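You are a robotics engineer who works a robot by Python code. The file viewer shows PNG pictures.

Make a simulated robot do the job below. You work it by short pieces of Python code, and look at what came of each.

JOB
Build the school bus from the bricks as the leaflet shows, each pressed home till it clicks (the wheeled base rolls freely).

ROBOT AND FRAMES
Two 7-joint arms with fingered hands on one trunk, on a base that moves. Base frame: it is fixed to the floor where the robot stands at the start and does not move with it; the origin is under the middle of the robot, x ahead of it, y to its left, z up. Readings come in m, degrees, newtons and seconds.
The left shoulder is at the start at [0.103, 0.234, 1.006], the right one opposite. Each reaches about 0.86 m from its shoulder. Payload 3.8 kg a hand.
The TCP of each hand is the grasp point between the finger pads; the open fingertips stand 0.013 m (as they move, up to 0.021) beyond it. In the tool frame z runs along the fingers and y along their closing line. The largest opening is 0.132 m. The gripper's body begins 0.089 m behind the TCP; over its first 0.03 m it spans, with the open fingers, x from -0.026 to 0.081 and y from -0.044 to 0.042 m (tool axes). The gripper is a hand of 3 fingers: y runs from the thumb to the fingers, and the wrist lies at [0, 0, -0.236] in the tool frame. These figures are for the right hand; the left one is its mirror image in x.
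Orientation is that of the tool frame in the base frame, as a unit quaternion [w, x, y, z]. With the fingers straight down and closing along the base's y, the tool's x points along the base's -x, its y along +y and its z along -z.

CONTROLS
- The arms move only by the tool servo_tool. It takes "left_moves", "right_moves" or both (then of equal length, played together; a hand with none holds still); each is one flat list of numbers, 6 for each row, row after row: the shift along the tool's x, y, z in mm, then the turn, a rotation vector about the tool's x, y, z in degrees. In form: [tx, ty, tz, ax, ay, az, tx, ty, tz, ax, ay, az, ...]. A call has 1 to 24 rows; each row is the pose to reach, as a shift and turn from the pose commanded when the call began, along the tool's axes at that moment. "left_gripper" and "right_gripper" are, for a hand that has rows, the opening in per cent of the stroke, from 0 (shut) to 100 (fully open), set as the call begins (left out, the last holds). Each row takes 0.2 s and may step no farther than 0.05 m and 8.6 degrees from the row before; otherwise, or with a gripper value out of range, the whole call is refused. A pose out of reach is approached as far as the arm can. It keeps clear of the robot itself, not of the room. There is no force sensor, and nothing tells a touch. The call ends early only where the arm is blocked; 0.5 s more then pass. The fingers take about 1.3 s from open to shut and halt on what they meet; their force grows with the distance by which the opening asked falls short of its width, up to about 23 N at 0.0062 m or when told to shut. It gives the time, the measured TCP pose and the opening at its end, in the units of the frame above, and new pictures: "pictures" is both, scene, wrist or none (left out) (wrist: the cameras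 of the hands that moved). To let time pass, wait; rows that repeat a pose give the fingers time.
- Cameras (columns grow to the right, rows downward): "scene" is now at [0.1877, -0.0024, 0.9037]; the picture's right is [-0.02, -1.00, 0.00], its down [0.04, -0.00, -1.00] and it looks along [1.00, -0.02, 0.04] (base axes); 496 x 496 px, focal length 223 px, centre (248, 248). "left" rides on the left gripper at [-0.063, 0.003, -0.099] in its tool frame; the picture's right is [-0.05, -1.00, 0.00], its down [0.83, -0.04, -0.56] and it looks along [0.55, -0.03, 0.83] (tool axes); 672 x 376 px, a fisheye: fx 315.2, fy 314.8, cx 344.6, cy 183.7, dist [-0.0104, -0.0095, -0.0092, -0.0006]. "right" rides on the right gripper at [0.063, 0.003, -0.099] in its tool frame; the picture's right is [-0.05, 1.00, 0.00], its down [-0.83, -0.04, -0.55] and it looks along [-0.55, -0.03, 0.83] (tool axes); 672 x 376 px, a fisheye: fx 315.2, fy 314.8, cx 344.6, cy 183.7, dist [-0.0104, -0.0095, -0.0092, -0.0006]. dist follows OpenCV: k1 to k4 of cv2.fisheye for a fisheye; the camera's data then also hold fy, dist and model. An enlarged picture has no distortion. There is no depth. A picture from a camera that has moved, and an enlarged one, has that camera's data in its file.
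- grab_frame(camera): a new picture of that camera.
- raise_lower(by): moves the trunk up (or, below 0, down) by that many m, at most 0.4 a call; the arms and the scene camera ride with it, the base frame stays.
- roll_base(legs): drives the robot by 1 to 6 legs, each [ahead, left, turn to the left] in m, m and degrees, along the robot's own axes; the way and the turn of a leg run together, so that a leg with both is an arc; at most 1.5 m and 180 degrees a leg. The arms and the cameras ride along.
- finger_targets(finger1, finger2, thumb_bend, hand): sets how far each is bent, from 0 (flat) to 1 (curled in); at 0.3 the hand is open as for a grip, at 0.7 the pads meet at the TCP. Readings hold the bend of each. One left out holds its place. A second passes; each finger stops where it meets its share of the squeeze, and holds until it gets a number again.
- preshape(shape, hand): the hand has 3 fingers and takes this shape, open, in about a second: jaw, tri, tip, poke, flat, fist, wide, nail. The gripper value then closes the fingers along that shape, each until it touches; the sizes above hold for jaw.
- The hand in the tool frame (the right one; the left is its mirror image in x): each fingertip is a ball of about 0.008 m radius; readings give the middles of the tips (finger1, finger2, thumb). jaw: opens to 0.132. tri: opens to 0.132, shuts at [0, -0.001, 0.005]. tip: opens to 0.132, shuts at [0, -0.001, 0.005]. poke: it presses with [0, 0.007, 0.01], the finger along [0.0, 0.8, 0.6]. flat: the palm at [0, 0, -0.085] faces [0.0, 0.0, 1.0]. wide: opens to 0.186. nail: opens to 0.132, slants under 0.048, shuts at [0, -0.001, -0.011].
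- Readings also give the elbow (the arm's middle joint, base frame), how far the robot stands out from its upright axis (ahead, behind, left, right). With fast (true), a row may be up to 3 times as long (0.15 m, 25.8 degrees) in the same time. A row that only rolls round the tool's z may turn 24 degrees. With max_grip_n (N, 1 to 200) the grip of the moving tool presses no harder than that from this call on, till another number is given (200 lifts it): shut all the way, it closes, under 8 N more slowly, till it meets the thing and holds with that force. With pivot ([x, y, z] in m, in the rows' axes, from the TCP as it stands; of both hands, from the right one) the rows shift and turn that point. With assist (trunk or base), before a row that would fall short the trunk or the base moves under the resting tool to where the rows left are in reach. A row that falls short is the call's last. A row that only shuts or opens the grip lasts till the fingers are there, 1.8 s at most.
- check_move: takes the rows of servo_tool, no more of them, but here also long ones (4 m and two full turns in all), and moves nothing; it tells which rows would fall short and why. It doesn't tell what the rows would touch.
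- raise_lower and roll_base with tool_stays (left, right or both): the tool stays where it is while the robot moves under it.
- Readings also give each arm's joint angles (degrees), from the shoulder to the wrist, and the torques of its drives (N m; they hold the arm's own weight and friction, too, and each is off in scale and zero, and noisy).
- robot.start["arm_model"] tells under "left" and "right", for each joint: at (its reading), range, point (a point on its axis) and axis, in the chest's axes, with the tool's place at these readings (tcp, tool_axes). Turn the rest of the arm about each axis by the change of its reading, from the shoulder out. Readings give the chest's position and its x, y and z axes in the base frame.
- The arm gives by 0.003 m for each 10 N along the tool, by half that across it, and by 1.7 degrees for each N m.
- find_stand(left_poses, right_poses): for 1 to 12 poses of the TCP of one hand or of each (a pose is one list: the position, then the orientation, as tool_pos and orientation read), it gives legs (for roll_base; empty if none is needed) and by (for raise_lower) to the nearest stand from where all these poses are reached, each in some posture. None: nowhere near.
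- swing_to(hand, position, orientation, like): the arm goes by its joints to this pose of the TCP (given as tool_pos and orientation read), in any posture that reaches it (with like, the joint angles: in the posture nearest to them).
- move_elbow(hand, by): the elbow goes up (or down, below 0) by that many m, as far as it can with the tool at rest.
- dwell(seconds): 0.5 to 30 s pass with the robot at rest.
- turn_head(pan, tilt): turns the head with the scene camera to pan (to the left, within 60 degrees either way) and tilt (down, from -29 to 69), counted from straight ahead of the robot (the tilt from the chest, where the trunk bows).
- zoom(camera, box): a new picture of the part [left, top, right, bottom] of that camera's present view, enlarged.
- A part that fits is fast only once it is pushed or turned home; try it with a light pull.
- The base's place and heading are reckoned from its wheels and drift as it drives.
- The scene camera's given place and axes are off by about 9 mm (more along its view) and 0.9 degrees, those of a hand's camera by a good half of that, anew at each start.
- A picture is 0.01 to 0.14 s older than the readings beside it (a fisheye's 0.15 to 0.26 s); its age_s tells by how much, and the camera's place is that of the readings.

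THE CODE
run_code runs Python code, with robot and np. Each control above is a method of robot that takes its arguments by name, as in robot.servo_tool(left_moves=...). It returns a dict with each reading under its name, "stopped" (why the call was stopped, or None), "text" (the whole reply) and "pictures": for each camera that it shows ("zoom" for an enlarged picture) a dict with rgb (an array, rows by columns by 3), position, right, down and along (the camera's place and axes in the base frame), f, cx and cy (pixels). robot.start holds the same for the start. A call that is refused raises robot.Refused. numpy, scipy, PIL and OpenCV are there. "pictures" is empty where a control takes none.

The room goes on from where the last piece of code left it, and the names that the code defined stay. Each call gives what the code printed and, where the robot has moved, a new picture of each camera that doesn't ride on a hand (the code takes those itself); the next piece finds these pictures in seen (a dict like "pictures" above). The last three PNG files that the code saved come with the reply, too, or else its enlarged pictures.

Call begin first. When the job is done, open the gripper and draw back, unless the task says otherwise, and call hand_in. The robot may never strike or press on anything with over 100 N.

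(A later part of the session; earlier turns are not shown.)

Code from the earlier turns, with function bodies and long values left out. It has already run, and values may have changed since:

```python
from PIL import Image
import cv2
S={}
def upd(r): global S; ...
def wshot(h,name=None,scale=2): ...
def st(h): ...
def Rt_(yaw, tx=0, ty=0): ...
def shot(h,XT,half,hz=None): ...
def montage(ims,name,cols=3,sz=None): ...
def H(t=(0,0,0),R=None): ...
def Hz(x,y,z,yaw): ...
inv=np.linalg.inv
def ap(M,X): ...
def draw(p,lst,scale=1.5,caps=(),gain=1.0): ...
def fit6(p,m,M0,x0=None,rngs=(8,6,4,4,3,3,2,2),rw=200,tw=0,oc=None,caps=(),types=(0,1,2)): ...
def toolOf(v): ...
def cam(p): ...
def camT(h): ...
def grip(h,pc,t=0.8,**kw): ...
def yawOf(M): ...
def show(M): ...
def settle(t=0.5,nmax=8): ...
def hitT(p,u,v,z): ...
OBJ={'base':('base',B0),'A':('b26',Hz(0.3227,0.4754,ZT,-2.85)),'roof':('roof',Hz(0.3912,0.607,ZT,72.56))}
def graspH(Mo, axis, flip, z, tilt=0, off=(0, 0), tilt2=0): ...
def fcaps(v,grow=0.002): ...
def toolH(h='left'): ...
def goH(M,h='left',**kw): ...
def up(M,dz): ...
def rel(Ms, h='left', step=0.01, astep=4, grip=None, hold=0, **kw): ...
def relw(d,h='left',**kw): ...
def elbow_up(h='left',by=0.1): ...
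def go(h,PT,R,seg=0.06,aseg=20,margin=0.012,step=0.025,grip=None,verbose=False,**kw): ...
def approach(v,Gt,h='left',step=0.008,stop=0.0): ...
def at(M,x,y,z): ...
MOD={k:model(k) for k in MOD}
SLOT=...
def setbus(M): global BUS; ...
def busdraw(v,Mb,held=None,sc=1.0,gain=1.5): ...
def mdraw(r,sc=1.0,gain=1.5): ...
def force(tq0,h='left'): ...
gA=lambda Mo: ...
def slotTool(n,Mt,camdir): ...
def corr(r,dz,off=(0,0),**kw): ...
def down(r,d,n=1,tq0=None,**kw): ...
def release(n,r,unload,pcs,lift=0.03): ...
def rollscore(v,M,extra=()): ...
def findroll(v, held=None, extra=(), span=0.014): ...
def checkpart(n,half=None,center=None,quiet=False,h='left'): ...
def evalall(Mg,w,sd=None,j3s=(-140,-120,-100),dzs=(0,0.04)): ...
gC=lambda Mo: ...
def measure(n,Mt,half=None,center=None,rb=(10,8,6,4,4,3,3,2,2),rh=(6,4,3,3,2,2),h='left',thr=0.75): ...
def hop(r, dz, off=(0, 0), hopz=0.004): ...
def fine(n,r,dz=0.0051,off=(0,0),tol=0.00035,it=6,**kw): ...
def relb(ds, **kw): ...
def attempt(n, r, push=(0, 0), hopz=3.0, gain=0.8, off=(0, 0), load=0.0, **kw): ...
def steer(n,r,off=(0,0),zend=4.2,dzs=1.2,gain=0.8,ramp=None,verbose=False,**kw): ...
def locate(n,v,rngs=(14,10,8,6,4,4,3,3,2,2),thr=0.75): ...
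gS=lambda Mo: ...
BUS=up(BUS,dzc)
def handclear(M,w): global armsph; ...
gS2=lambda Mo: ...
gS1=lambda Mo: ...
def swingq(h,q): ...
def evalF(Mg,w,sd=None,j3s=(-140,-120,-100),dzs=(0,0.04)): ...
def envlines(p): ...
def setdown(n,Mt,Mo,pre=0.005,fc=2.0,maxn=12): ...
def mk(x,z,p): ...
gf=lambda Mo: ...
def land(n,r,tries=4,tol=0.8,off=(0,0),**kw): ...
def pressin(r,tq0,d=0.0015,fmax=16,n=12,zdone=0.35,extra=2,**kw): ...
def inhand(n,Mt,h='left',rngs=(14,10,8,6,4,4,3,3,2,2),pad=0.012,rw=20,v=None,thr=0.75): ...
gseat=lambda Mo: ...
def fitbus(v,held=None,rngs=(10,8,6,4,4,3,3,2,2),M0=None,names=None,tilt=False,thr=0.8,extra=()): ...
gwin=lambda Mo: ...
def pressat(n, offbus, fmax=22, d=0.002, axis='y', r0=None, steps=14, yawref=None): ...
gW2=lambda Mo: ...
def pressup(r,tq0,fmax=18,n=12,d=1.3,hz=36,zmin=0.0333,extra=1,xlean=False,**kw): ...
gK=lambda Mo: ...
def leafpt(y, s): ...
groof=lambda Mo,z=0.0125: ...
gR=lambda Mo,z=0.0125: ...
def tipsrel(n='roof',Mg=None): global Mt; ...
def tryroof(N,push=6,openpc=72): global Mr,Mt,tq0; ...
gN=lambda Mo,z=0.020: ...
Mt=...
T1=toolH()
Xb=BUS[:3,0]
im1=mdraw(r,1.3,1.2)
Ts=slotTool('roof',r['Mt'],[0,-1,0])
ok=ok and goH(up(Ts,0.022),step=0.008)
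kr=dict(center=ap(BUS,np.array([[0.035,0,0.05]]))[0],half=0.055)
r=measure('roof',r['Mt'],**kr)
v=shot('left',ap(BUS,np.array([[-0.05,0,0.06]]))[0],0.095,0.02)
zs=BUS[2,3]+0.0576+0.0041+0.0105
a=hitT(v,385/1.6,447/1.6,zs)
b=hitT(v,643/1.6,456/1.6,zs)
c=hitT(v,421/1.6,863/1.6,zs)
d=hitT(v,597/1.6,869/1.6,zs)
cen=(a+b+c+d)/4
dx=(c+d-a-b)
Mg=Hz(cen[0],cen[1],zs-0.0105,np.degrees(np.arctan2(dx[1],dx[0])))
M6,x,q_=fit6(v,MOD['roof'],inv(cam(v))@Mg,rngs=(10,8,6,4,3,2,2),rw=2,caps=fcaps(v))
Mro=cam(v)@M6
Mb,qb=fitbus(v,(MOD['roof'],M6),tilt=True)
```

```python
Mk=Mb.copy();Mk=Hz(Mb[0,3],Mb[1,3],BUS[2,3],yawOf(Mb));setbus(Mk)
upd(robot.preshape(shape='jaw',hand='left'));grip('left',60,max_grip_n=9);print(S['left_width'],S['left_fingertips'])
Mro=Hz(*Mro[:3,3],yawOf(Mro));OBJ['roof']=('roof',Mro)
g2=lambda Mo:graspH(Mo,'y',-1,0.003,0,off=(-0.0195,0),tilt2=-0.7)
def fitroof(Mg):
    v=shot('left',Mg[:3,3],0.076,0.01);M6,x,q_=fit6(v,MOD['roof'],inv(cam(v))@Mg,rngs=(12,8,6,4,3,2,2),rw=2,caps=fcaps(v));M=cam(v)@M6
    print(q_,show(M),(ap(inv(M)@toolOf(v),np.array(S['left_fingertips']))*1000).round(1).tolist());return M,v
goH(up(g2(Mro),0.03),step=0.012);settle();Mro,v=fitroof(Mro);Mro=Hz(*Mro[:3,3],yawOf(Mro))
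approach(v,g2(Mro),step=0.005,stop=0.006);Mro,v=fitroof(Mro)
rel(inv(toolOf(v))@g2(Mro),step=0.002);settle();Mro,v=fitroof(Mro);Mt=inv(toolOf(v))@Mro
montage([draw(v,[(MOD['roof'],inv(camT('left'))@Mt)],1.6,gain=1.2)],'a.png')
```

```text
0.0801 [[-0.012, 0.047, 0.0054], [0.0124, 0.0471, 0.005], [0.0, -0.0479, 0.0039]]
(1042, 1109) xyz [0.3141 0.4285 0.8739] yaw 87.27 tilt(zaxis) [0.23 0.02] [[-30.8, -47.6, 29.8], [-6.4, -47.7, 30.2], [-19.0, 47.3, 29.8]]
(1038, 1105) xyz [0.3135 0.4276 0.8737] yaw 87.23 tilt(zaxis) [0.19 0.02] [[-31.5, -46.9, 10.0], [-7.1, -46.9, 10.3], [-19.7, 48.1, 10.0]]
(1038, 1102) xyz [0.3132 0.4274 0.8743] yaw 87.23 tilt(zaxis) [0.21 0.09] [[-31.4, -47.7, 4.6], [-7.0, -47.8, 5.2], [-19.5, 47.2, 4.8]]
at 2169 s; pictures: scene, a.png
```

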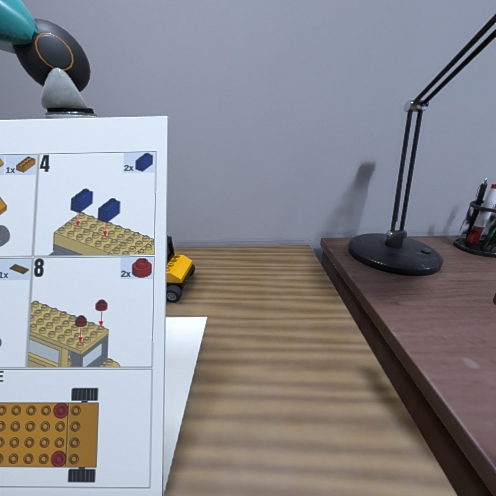

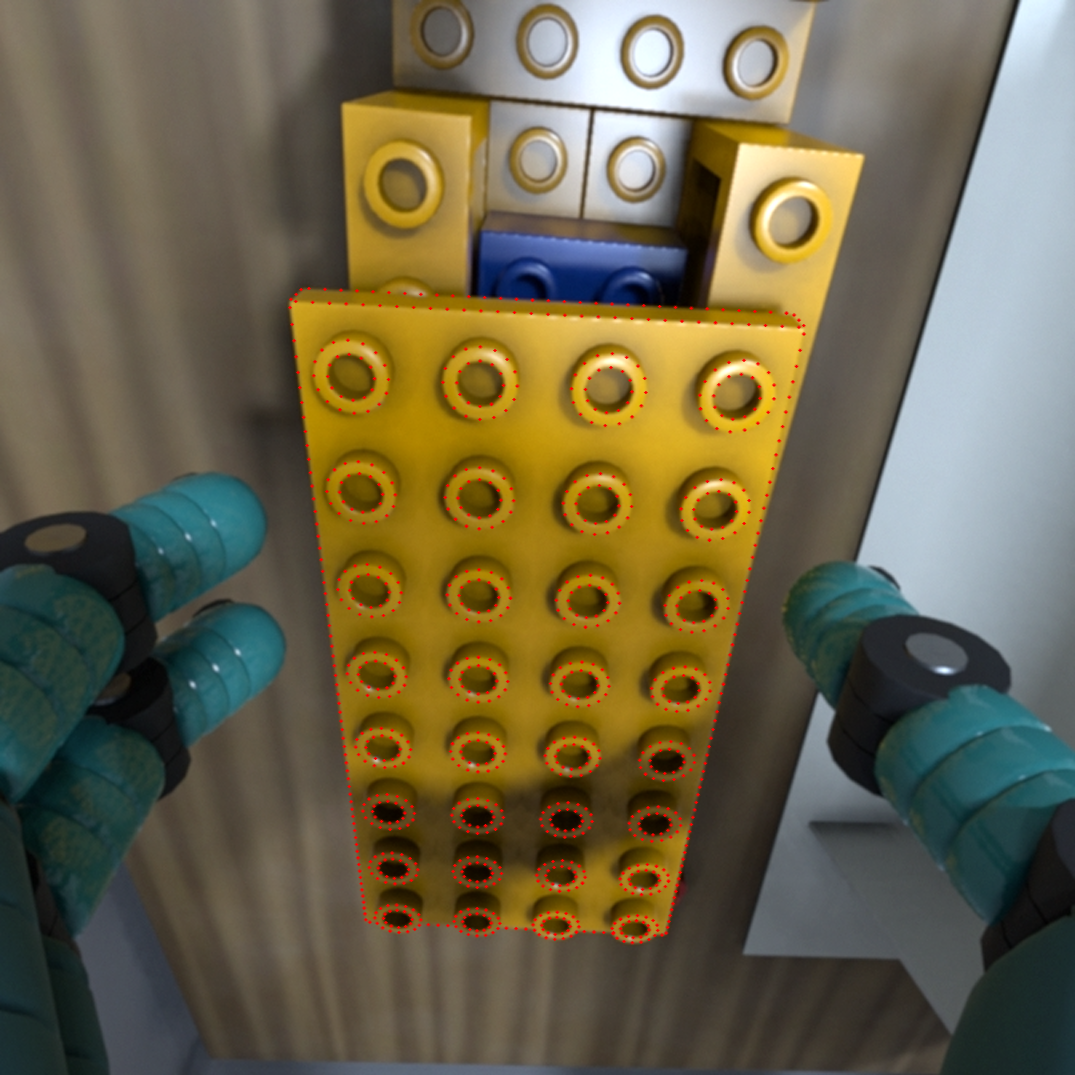

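```python
for i in range(4):
    tp=ap(inv(Mt),np.array(S['left_fingertips']));dz=tp[:,2].mean()-0.0031
    if abs(dz)<0.0006: break
    relw([0,0,-np.clip(dz,-0.0012,0.0012)],step=0.001);settle();Mro,v=fitroof(Mro);Mt=inv(toolOf(v))@Mro
tq0=list(S['left_joint torques'])
grip('left',0,max_grip_n=9);tp=tipsrel()
if tp[:,2].max()<0.0052 and tp[:,2].min()>0.001:
    relw([0,0,0.005],step=0.002);settle();tp=tipsrel();upd(robot.dwell(seconds=4));tp=tipsrel()
v=shot('left',(toolH()@Mt)[:3,3],0.076,0.01)
montage([draw(v,[(MOD['roof'],inv(camT('left'))@Mt)],1.6,gain=1.2)],'a.png')
```

```text
(1025, 1102) xyz [0.3137 0.4278 0.8745] yaw 87.24 tilt(zaxis) [0.16 0.01] [[-31.2, -48.3, 3.6], [-6.8, -48.4, 4.2], [-19.3, 46.6, 3.7]]
(1018, 1102) xyz [0.3141 0.4285 0.874 ] yaw 87.21 tilt(zaxis) [ 0.2  -0.01] [[-30.1, -48.2, 2.1], [-5.7, -48.2, 2.6], [-18.3, 46.8, 2.2]]
(1031, 1102) xyz [0.3135 0.4271 0.8743] yaw 87.20 tilt(zaxis) [0.18 0.07] [[-31.1, -48.2, 2.0], [-6.7, -48.2, 2.6], [-19.3, 46.8, 2.2]]
(1027, 1102) xyz [0.3132 0.4281 0.874 ] yaw 87.21 tilt(zaxis) [0.15 0.05] [[-31.1, -48.2, 3.1], [-6.7, -48.2, 3.6], [-19.3, 46.8, 3.2]]
F -0.8 w 0.0589 [[-30.7, -38.4, 2.9], [-7.1, -38.4, 3.3], [-19.9, 37.4, 2.8]] part z 93.4 [0.2 0.6]
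F -0.9 w 0.0589 [[-30.7, -38.4, 2.9], [-7.1, -38.4, 3.3], [-19.9, 37.4, 2.8]] part z 98.3 [0.1 0.9]
F -0.7 w 0.0589 [[-30.7, -38.4, 2.9], [-7.1, -38.4, 3.3], [-19.9, 37.4, 2.8]] part z 98.3 [0.2 0.9]
at 2184 s; pictures: scene, a.png
```

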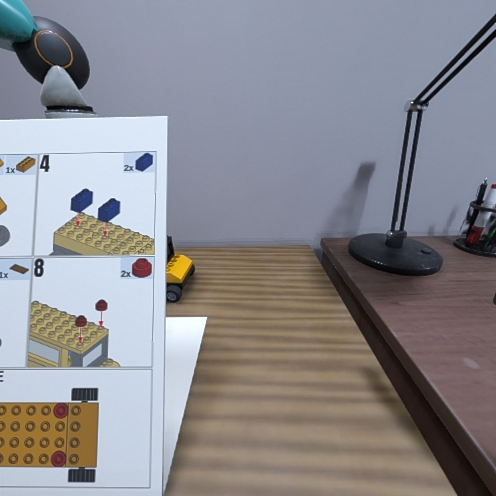

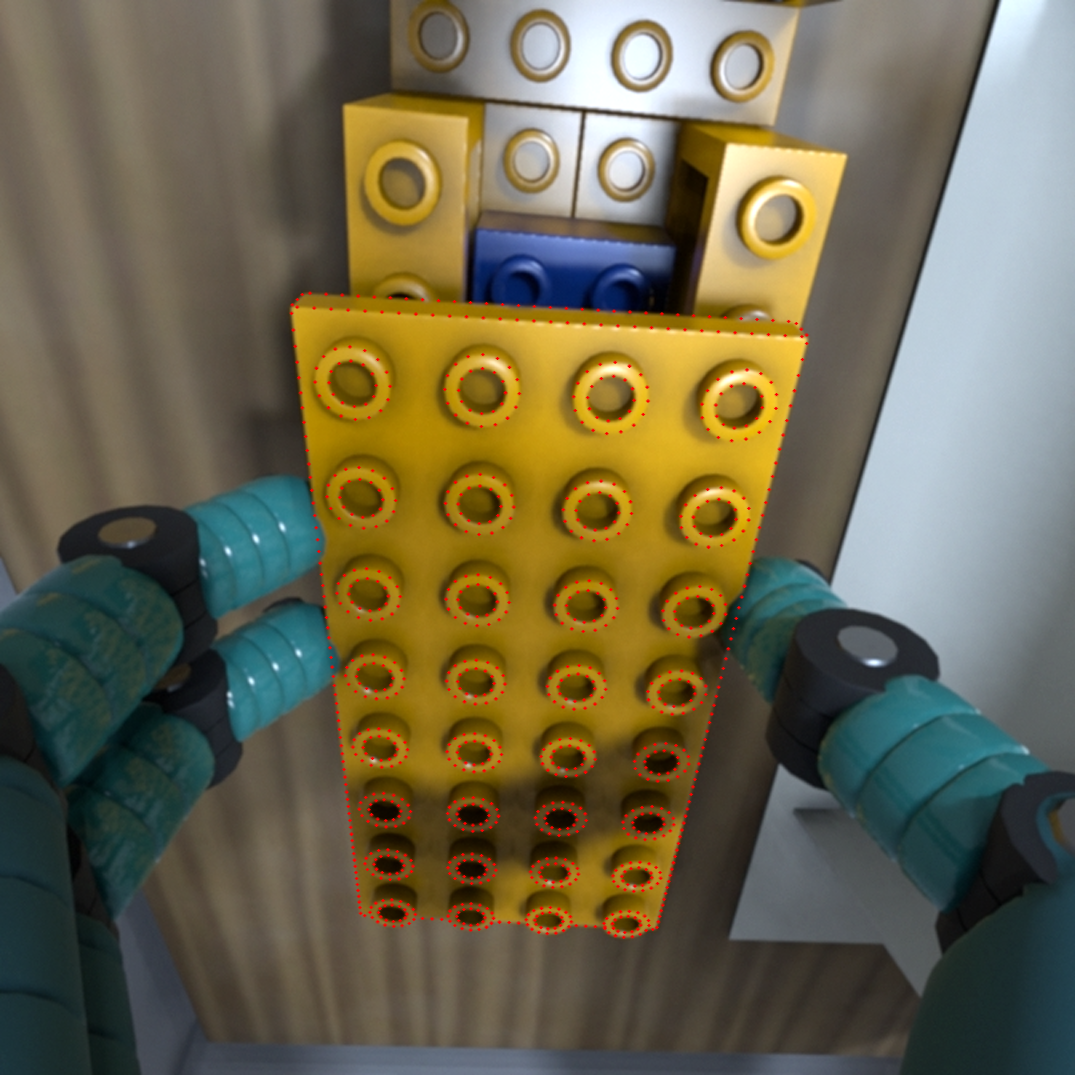

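```python
relw([0,0,0.004],step=0.002);settle()
r=measure('roof',Mt,center=ap(BUS,np.array([[-0.025,0,0.06]]))[0],half=0.075)
corr(r,0.013,(-0.02,0),step=0.006);r=measure('roof',r['Mt'],center=ap(BUS,np.array([[0.0,0,0.06]]))[0],half=0.07)
im1=mdraw(r,1.3,1.2)
corr(r,0.012,(0,0),step=0.004)
kr=dict(center=ap(BUS,np.array([[0.015,0,0.055]]))[0],half=0.066)
r=measure('roof',r['Mt'],**kr)
montage([im1,mdraw(r,1.3,1.2)],'a.png',2)
```

```text
roof err mm [-51.85   2.16  12.48] deg [-0.14 -0.81  1.8 ] | slip mm [-0. -0. -0.] deg [ 0. -0.  0.] (1008, 1077) | bus [0.3042 0.3612 0.8124] -94.97 (702, 941)
roof err mm [-19.98  -0.41  12.7 ] deg [-0.14 -0.2  -0.23] | slip mm [-0.  0.  0.] deg [ 0.  0. -0.] (1004, 1077) | bus [0.3045 0.361  0.8129] -94.97 (495, 729)
roof err mm [ 1.08  0.24 12.5 ] deg [ 0.23  0.12 -0.01] | slip mm [ 0. -0.  0.] deg [-0. -0. -0.] (938, 993) | bus [0.3058 0.3616 0.8121] -95.1 (326, 450)
at 2191 s; pictures: scene, a.png
```

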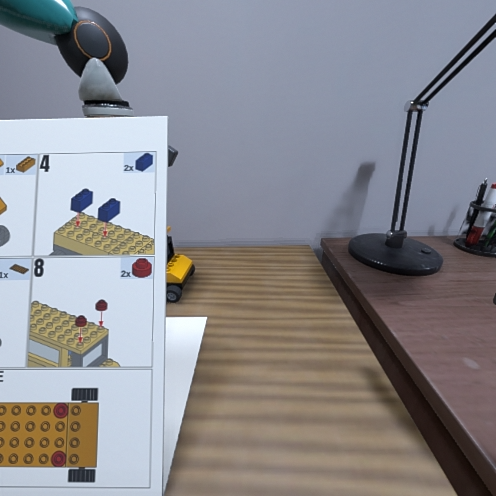

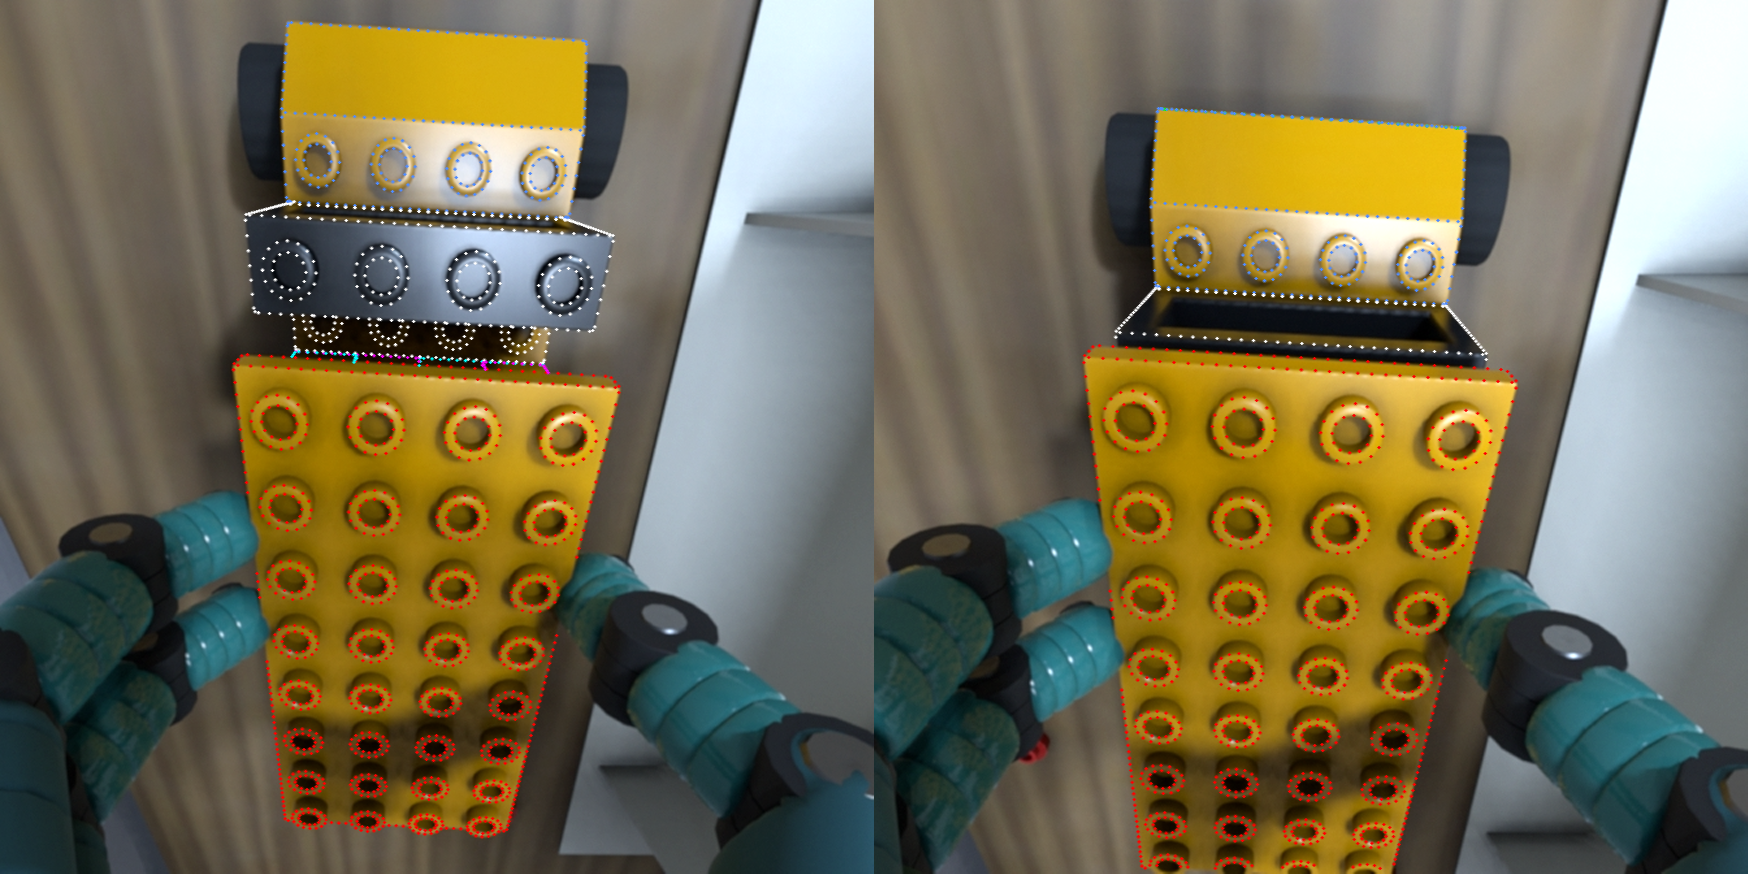

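```python
d_=list(fitbus.__defaults__);print(d_);d_[5]=0.66;fitbus.__defaults__=tuple(d_)
tq0=list(S['left_joint torques'])
r,ok=land('roof',r,**kr);print(ok)
if ok: r=down(r,0.001,3,tq0,**kr)
print((ap(inv(r['Mt']),np.array(S['left_fingertips']))*1000).round(1).tolist())
Image.fromarray(mdraw(r,1.6,1.2)).save('a.png')
```

```text
[None, (10, 8, 6, 4, 4, 3, 3, 2, 2), None, None, False, 0.8, ()]
(1.1 0.2 12.5) (-0.3 -0.7 10.9) (0.6 0.3 8.8) (-0.4 0.4 7.8) (-1.3 -0.7 6.5) (0.7 -0.6 5.6) (-0.0 -0.2 4.6) (-0.8 -0.1 4.5) (-0.1 -0.5 3.6)
roof err mm [-0.08 -0.45  3.59] deg [0.09 0.12 0.26] | slip mm [ 0.1 -0.   0.4] deg [ 0.1 -0.3 -0.2] (1005, 1078) | bus [0.3056 0.3589 0.8128] -95.55 (325, 446)
True
roof err mm [ 0.   -0.28  3.85] deg [0.   0.25 0.19] | slip mm [ 0.  -0.1  0.2] deg [ 0. -0. -0.] (1004, 1078) | bus [0.3054 0.361  0.8126] -95.49 (322, 448)
   F 2.6 w 0.0588
roof err mm [ 0.01 -0.24  3.8 ] deg [-0.05  0.27  0.17] | slip mm [-0.   0.   0.3] deg [ 0.1 -0.   0. ] (1001, 1079) | bus [0.3053 0.3607 0.8126] -95.47 (315, 448)
   F 4.3 w 0.0588
roof err mm [ 0.02 -0.3   3.82] deg [-0.04  0.28  0.21] | slip mm [0.  0.2 0.1] deg [-0. -0.  0.] (998, 1079) | bus [0.3055 0.3615 0.8129] -95.5 (312, 448)
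   F 4.0 w 0.0588
[[-30.7, -38.8, 2.0], [-7.1, -38.7, 2.4], [-20.0, 37.1, 1.7]]
at 2209 s; pictures: scene, a.png
```

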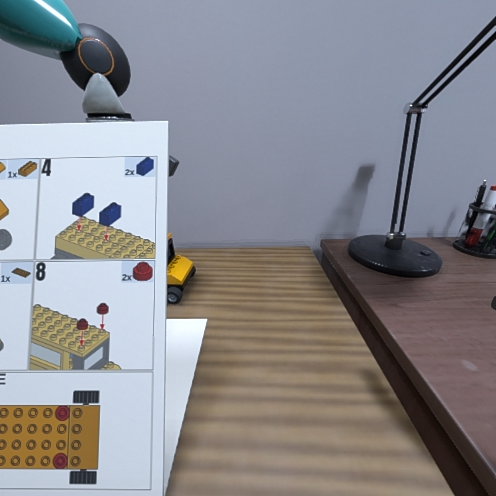

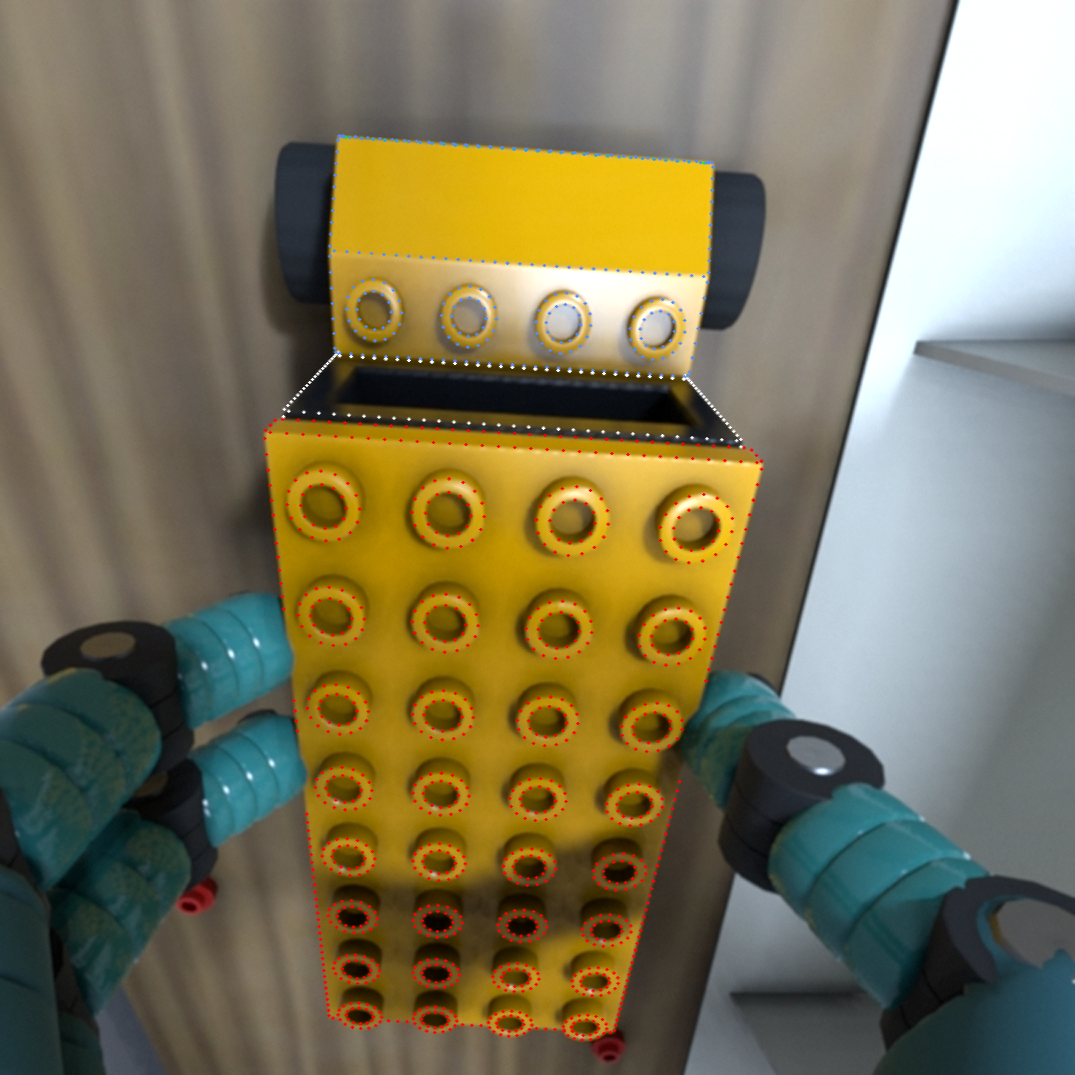

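```python
relw([0,0,0.0025],step=0.001);settle();r=measure('roof',r['Mt'],**kr)
OBJ['roof']=('roof',BUS@inv(r['Mb'])@toolOf(r['v'])@r['Mt'])
grip('left',50);grip('left',60);relw([0,0,0.03],step=0.006);settle()
r=checkpart('roof',**kr);im1=mdraw(r,1.3,1.2)
ok=go('left',[0.31,0.375,0.93],Rt_(-185,12,0),aseg=15);settle();st('left')
r=checkpart('roof');im2=mdraw(r,1.3,1.2)
montage([im1,im2],'a.png',2)
```

```text
roof err mm [-0.   -0.37  3.72] deg [0.01 0.26 0.23] | slip mm [ 0.  -0.1 -0.4] deg [ 0.  0. -0.] (1004, 1078) | bus [0.3058 0.3584 0.8134] -95.52 (325, 448)
roof seat(bus axes) mm [-0.02 -0.26  3.75] deg [-0.04  0.22  0.18] (1016, 1061) | bus [0.3056 0.3591 0.8124] -95.48 (315, 446)
left T [0.3103 0.3758 0.9296] z [ 0.208  0.002 -0.978] yaw 175.2 elb [0.119 0.609 1.282] w 0.0781 q [118.6, 86.8, -115.8, 114.2, 89.8, -60.5, -24.6] ('leaf', 0.02)
roof seat(bus axes) mm [-0.34 -0.32  5.06] deg [ 0.17  0.07 -0.12] (972, 1085) | bus [0.3065 0.3592 0.8105] -95.32 (496, 569)
at 2226 s; pictures: scene, a.png
```

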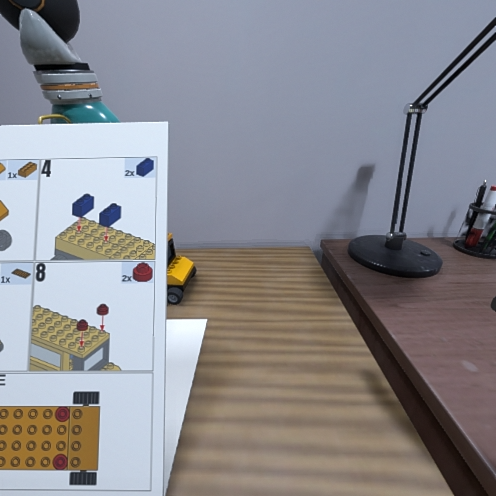

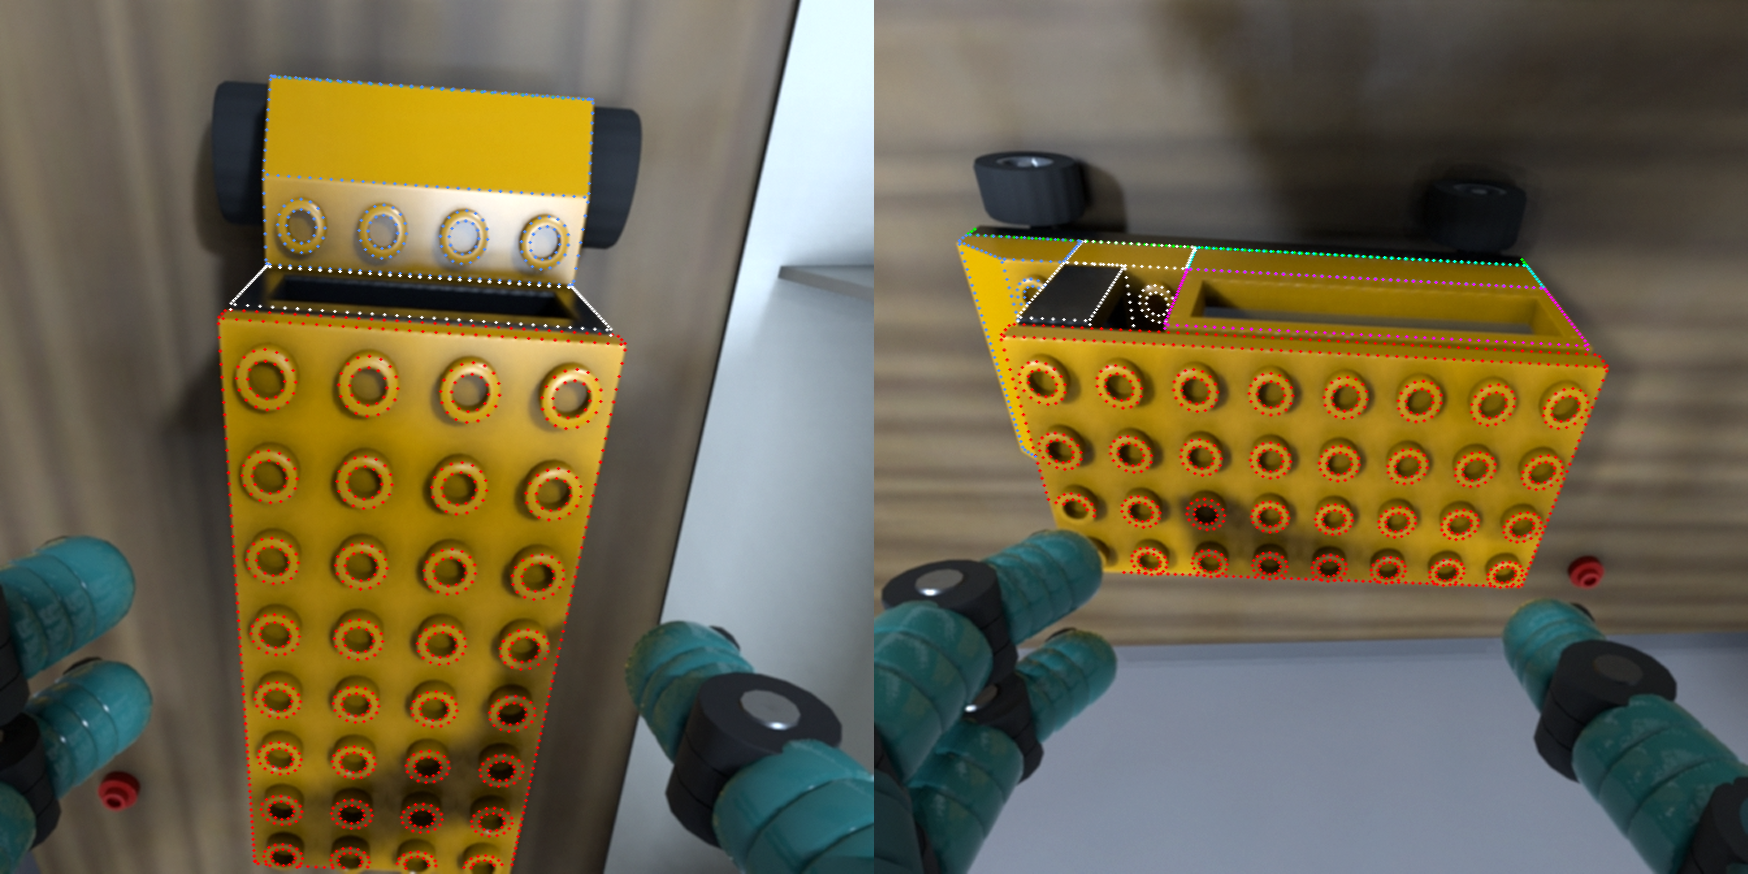

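```python
ok=go('left',[0.31,0.375,0.925],Rt_(-95.3),aseg=15);elbow_up();grip('left',0,max_grip_n=23)
OBJ['roof']=('roof',BUS@SLOT['roof']@H([0,0,0.0037]))
def seeroof(Mg=None,quiet=True):
    Mg=OBJ['roof'][1] if Mg is None else Mg
    v=shot('left',Mg[:3,3],0.076,0.01);caps=fcaps(v);bst=None
    for d in[(0,0),(.002,0),(-.002,0),(0,.002),(0,-.002),(.004,0),(-.004,0),(.007,0),(-.007,0)]:
        M6,x,q_=fit6(v,MOD['roof'],inv(cam(v))@Mg@H([d[0],d[1],0]),rngs=(10,8,6,4,3,2,2),rw=2,caps=caps)
        if bst is None or q_[0]/q_[1]>bst[1][0]/bst[1][1]: bst=(M6,q_)
        if bst[1][0]/bst[1][1]>0.8: break
    M=cam(v)@bst[0];OBJ['roof']=('roof',M)
    if not quiet: print(bst[1],show(M))
    return M,v,bst[1]
def pressroof(off,fmax=25,d=0.0025,steps=16,zc=0.0105+0.008):
    M,v,q_=seeroof(quiet=False)
    mk_=lambda M:max([graspH(Hz(*M[:3,3],yawOf(M)),'y',f,zc,0) for f in(1,-1)],key=lambda T:T[:3,0]@toolH()[:3,0])
    Tp=H(BUS[:3,:3]@np.r_[off,0])@mk_(M);T0=toolOf(v);dz=max(0.010,T0[2,3]-Tp[2,3])
    rel([inv(T0)@up(Tp,dz),inv(T0)@up(Tp,0.009)],step=0.008);settle()
    M,v,q_=seeroof();Tp=H(BUS[:3,:3]@np.r_[off,0])@mk_(M);E=inv(toolOf(v))@up(Tp,0.003);print('corr',(E[:3,3]*1000).round(1),q_)
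    rel(H(E[:3,3]),step=0.002);settle();tq0=list(S['left_joint torques']);tot=0
    for i in range(steps):
        relw([0,0,-d],step=0.0015);settle();F=force(tq0);tot+=d;M,v,q_=seeroof()
        zz=(ap(M,np.array([[a,b,0] for a in(-.056,.056) for b in(-.024,.024)]))[:,2]-BUS[2,3]-0.0576)*1000
        print('  F',F,'tcp',round((toolH()[2,3]-Tp[2,3])*1000,1),'corners',zz.round(1),M[:2,3].round(4),q_)
        if F>fmax or S.get('stopped'): break
    relw([0,0,tot+0.007],step=0.003);settle()
pressroof((0,0),fmax=26)
M,v,q_=seeroof(quiet=False);Image.fromarray(draw(v,[(MOD['roof'],inv(cam(v))@M)],1.5,gain=1.2)).save('a.png')
```

```text
left T [0.311  0.3757 0.9242] z [ 0.004  0.002 -1.   ] yaw -95.3 elb [0.134 0.543 1.33 ] w 0.0782 q [134.9, 73.2, -143.4, 101.5, 119.4, -52.0, 45.0] ('leaf', 0.081)
(560, 645) xyz [0.3072 0.3747 0.8737] yaw -95.38 tilt(zaxis) [-0.25 -0.25]
corr [-1.9 -0.4  7.2] (544, 631)
  F 0.1 tcp 0.3 corners [4.1 4.2 3.7 3.7] [0.3071 0.3755] (582, 653)
  F 2.5 tcp -2.6 corners [4.9 4.9 4.5 4.5] [0.307  0.3739] (592, 660)
  F 5.9 tcp -3.2 corners [4.9 4.9 4.5 4.5] [0.3076 0.3744] (591, 659)
  F 12.3 tcp -4.1 corners [4.  3.9 3.6 3.5] [0.3072 0.3733] (598, 659)
  F 14.5 tcp -4.1 corners [4.1 4.  4.1 3.9] [0.3074 0.374 ] (597, 659)
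  F 17.3 tcp -3.4 corners [4.1 3.9 3.9 3.7] [0.3073 0.3738] (595, 660)
  F 20.2 tcp -4.1 corners [5.  4.8 4.6 4.5] [0.3068 0.3736] (602, 662)
  F 24.7 tcp -5.5 corners [4.  4.  3.8 3.7] [0.3067 0.3736] (592, 661)
  F 27.4 tcp -5.7 corners [4.  3.9 3.7 3.6] [0.3067 0.3737] (592, 660)
(578, 626) xyz [0.3073 0.3764 0.8726] yaw -95.35 tilt(zaxis) [ 0.19 -0.13]
at 2267 s; pictures: scene, a.png
```

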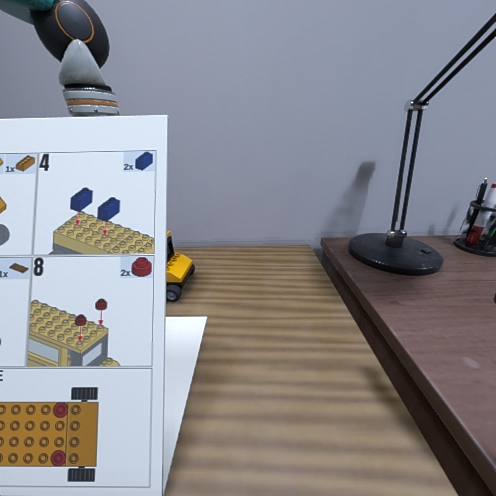

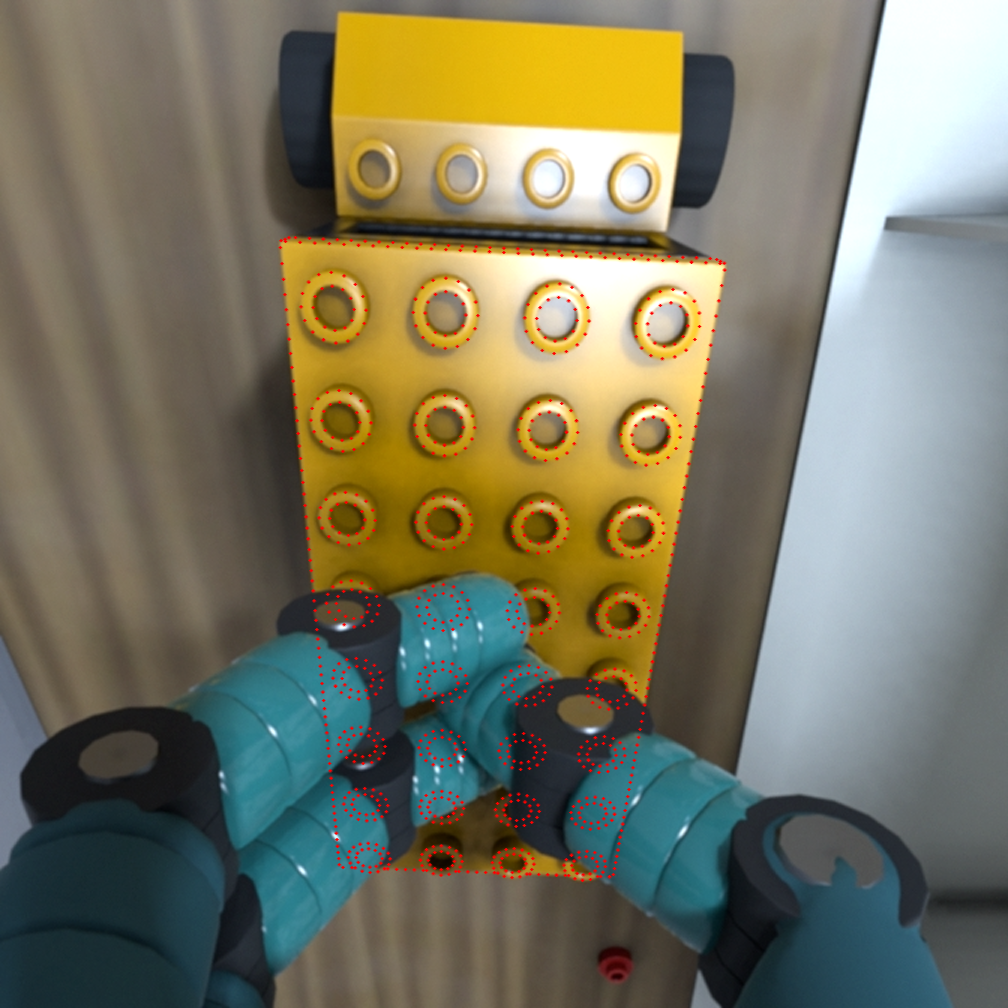

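```python
pressroof((0.040,0),fmax=31)
M,v,q_=seeroof(quiet=False);Image.fromarray(draw(v,[(MOD['roof'],inv(cam(v))@M)],1.5,gain=1.2)).save('a.png')
```

```text
(572, 627) xyz [0.3073 0.3764 0.8727] yaw -95.37 tilt(zaxis) [ 0.13 -0.13]
corr [-0.7 -0.8  6.6] (563, 617)
  F -0.3 tcp 0.7 corners [4.7 4.5 4.5 4.3] [0.3074 0.3774] (549, 616)
  F 0.1 tcp -2.1 corners [4.5 4.3 4.4 4.3] [0.3077 0.3772] (569, 628)
  F 2.8 tcp -3.6 corners [4.6 4.4 4.5 4.3] [0.3077 0.3767] (578, 635)
  F 6.6 tcp -3.8 corners [4.  3.8 4.  3.8] [0.3073 0.3766] (573, 638)
  F 13.1 tcp -5.5 corners [3.9 3.7 3.5 3.4] [0.3074 0.376 ] (582, 652)
  F 15.4 tcp -5.5 corners [4.6 4.5 4.1 4. ] [0.3084 0.3761] (582, 649)
  F 18.1 tcp -5.5 corners [4.5 4.3 3.8 3.6] [0.3068 0.3754] (580, 650)
  F 20.0 tcp -8.6 corners [5.2 5.1 0.9 0.8] [0.3066 0.374 ] (592, 658)
  F 24.6 tcp -8.8 corners [5.2 5.1 0.8 0.7] [0.3065 0.3735] (592, 662)
  F 27.3 tcp -8.0 corners [5.5 5.4 1.1 1. ] [0.3072 0.373 ] (592, 661)
  F 30.6 tcp -8.7 corners [5.3 5.3 0.9 0.9] [0.307  0.3743] (587, 665)
  F 35.0 tcp -8.9 corners [4.5 4.5 0.1 0.1] [0.3066 0.3734] (591, 666)
(566, 624) xyz [0.308  0.3793 0.8724] yaw -95.34 tilt(zaxis) [-0.12 -2.22]
at 2307 s; pictures: scene, a.png
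```

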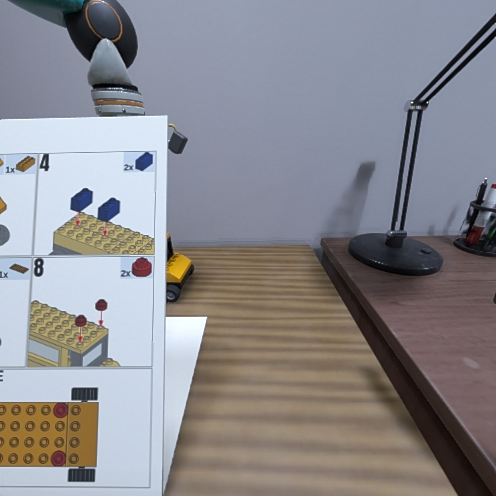

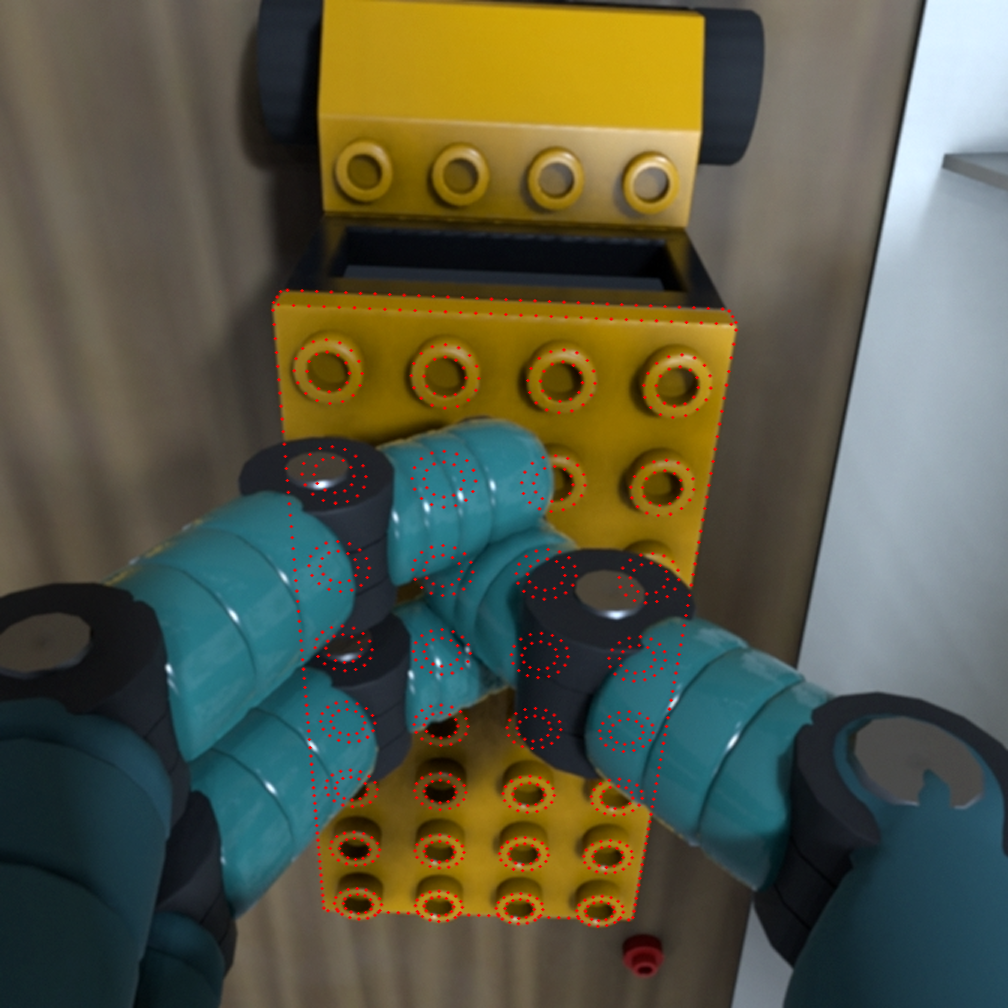

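```python
relw([0,0,0.006]);settle()
pressroof((-0.036,0),fmax=34,steps=18)
M,v,q_=seeroof(quiet=False);Image.fromarray(draw(v,[(MOD['roof'],inv(cam(v))@M)],1.5,gain=1.2)).save('a.png')
```

```text
(543, 595) xyz [0.3076 0.3791 0.8728] yaw -95.32 tilt(zaxis) [-0.14 -2.15]
corr [ 2.5 -1.2  7. ] (673, 764)
  F -0.2 tcp 1.4 corners [5.  5.2 0.7 0.8] [0.3082 0.3786] (663, 740)
  F -0.7 tcp -1.0 corners [4.9 5.1 0.6 0.7] [0.3082 0.3789] (651, 724)
  F 1.1 tcp -3.0 corners [5.4 5.5 1.1 1.2] [0.3076 0.38  ] (645, 725)
  F 3.9 tcp -2.7 corners [5.4 5.5 1.1 1.2] [0.3074 0.379 ] (636, 710)
  F 8.4 tcp -3.3 corners [4.9 5.1 0.9 1. ] [0.3076 0.3793] (646, 721)
  F 11.4 tcp -3.1 corners [5.2 5.2 1.4 1.5] [0.308  0.3787] (627, 707)
  F 16.3 tcp -3.9 corners [5.2 5.2 2.3 2.3] [0.3075 0.3795] (636, 709)
  F 18.5 tcp -3.6 corners [5.2 5.2 2.5 2.5] [0.3077 0.3795] (630, 709)
  F 21.3 tcp -6.3 corners [2.4 2.4 1.8 1.7] [0.3078 0.3782] (637, 704)
  F 23.0 tcp -6.4 corners [1.5 1.4 2.1 1.9] [0.3072 0.3771] (632, 696)
  F 26.3 tcp -7.2 corners [1.6 1.6 2.1 2. ] [0.3081 0.3764] (633, 699)
  F 30.0 tcp -10.4 corners [0.3 0.4 1.  1.1] [0.3083 0.3749] (639, 704)
  F 34.8 tcp -10.4 corners [0.3 0.4 0.9 1.1] [0.3084 0.3744] (636, 702)
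(698, 775) xyz [0.3086 0.3805 0.8703] yaw -95.46 tilt(zaxis) [-0.17  0.19]
at 2350 s; pictures: scene, a.png
```

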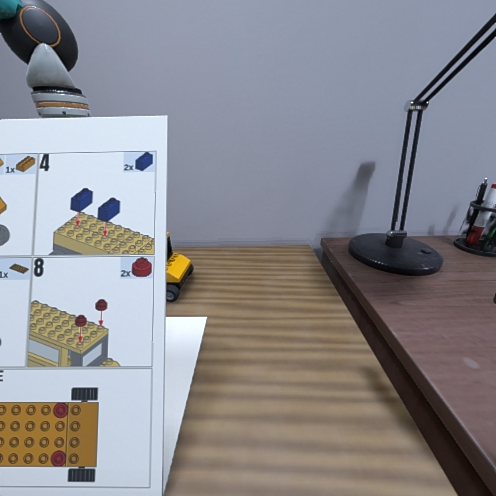

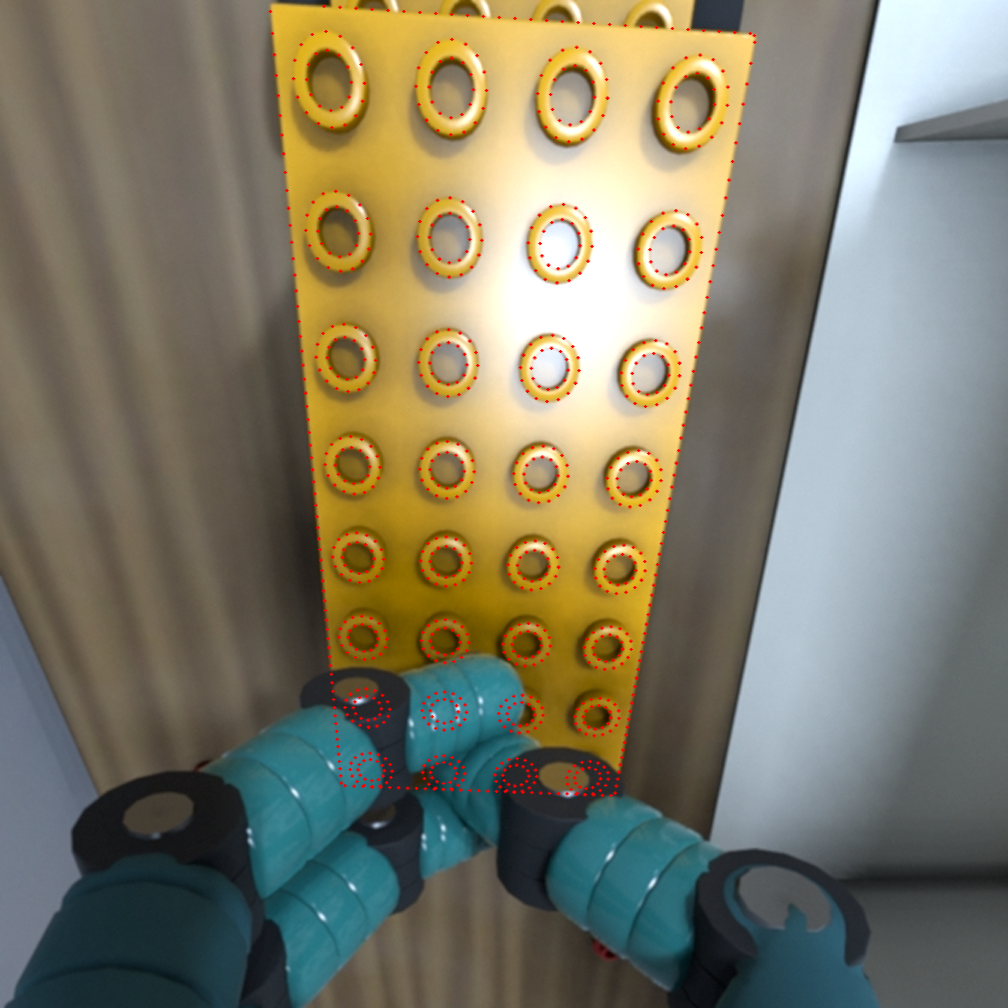

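```python
pressroof((0.040,0),fmax=31,steps=16)
pressroof((-0.004,0),fmax=33,steps=16,d=0.003)
M,v,q_=seeroof(quiet=False)
```

```text
(687, 753) xyz [0.3087 0.3805 0.8704] yaw -95.47 tilt(zaxis) [-0.23  0.22]
corr [-1.3  1.2  6.5] (546, 598)
  F -0.6 tcp 1.8 corners [0.7 0.7 1.2 1.2] [0.3084 0.3807] (552, 618)
  F 0.0 tcp -1.7 corners [1.2 1.3 1.8 1.9] [0.3083 0.3813] (561, 632)
  F -0.3 tcp -4.3 corners [1.2 1.3 1.4 1.5] [0.3086 0.384 ] (563, 637)
  F 4.3 tcp -4.2 corners [0.7 0.7 1.  1. ] [0.3095 0.3835] (567, 639)
  F 7.7 tcp -5.4 corners [0.9 0.9 1.3 1.2] [0.3087 0.3818] (573, 641)
  F 12.1 tcp -5.6 corners [0.9 0.9 1.4 1.4] [0.3083 0.3817] (562, 639)
  F 15.1 tcp -5.7 corners [1.  1.  1.3 1.3] [0.3084 0.3815] (567, 640)
  F 18.2 tcp -5.3 corners [0.8 0.7 0.6 0.6] [0.3079 0.3813] (572, 644)
  F 22.3 tcp -5.4 corners [0.8 0.7 0.6 0.6] [0.308  0.3809] (563, 644)
  F 24.0 tcp -5.9 corners [0.8 0.7 0.6 0.5] [0.3096 0.3804] (569, 646)
  F 30.3 tcp -6.2 corners [2.  2.  1.7 1.7] [0.3098 0.3795] (583, 648)
  F 33.0 tcp -6.7 corners [2.  2.  1.6 1.6] [0.3092 0.3785] (573, 642)
(537, 599) xyz [0.3086 0.3831 0.8699] yaw -95.33 tilt(zaxis) [ 0.12 -0.11]
corr [ 0.4 -1.   8. ] (534, 630)
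  F 0.8 tcp -1.0 corners [0.4 0.6 0.2 0.3] [0.3094 0.3835] (587, 655)
  F 0.5 tcp -2.8 corners [1.4 1.4 1.1 1.2] [0.3085 0.3842] (568, 655)
  F 5.1 tcp -2.3 corners [1.3 1.4 1.1 1.2] [0.3086 0.382 ] (588, 659)
  F 8.8 tcp -3.9 corners [1.7 1.8 1.4 1.5] [0.309  0.3822] (590, 656)
  F 13.4 tcp -4.3 corners [1.2 1.3 0.9 0.9] [0.3083 0.3813] (592, 656)
  F 18.6 tcp -4.8 corners [1.1 1.2 0.9 1. ] [0.3088 0.3795] (602, 657)
  F 24.1 tcp -5.2 corners [0.8 0.9 0.7 0.8] [0.3083 0.3796] (594, 656)
  F 29.7 tcp -5.0 corners [1.7 1.8 1.5 1.6] [0.3085 0.3796] (595, 662)
  F 35.9 tcp -6.1 corners [1.2 1.3 1.  1.1] [0.3081 0.3782] (600, 664)
(557, 628) xyz [0.3089 0.3818 0.871 ] yaw -95.49 tilt(zaxis) [-0.22 -0.16]
at 2423 s; pictures: scene, 4229_zoom.png, 4234_zoom.png, 4238_zoom.png
```

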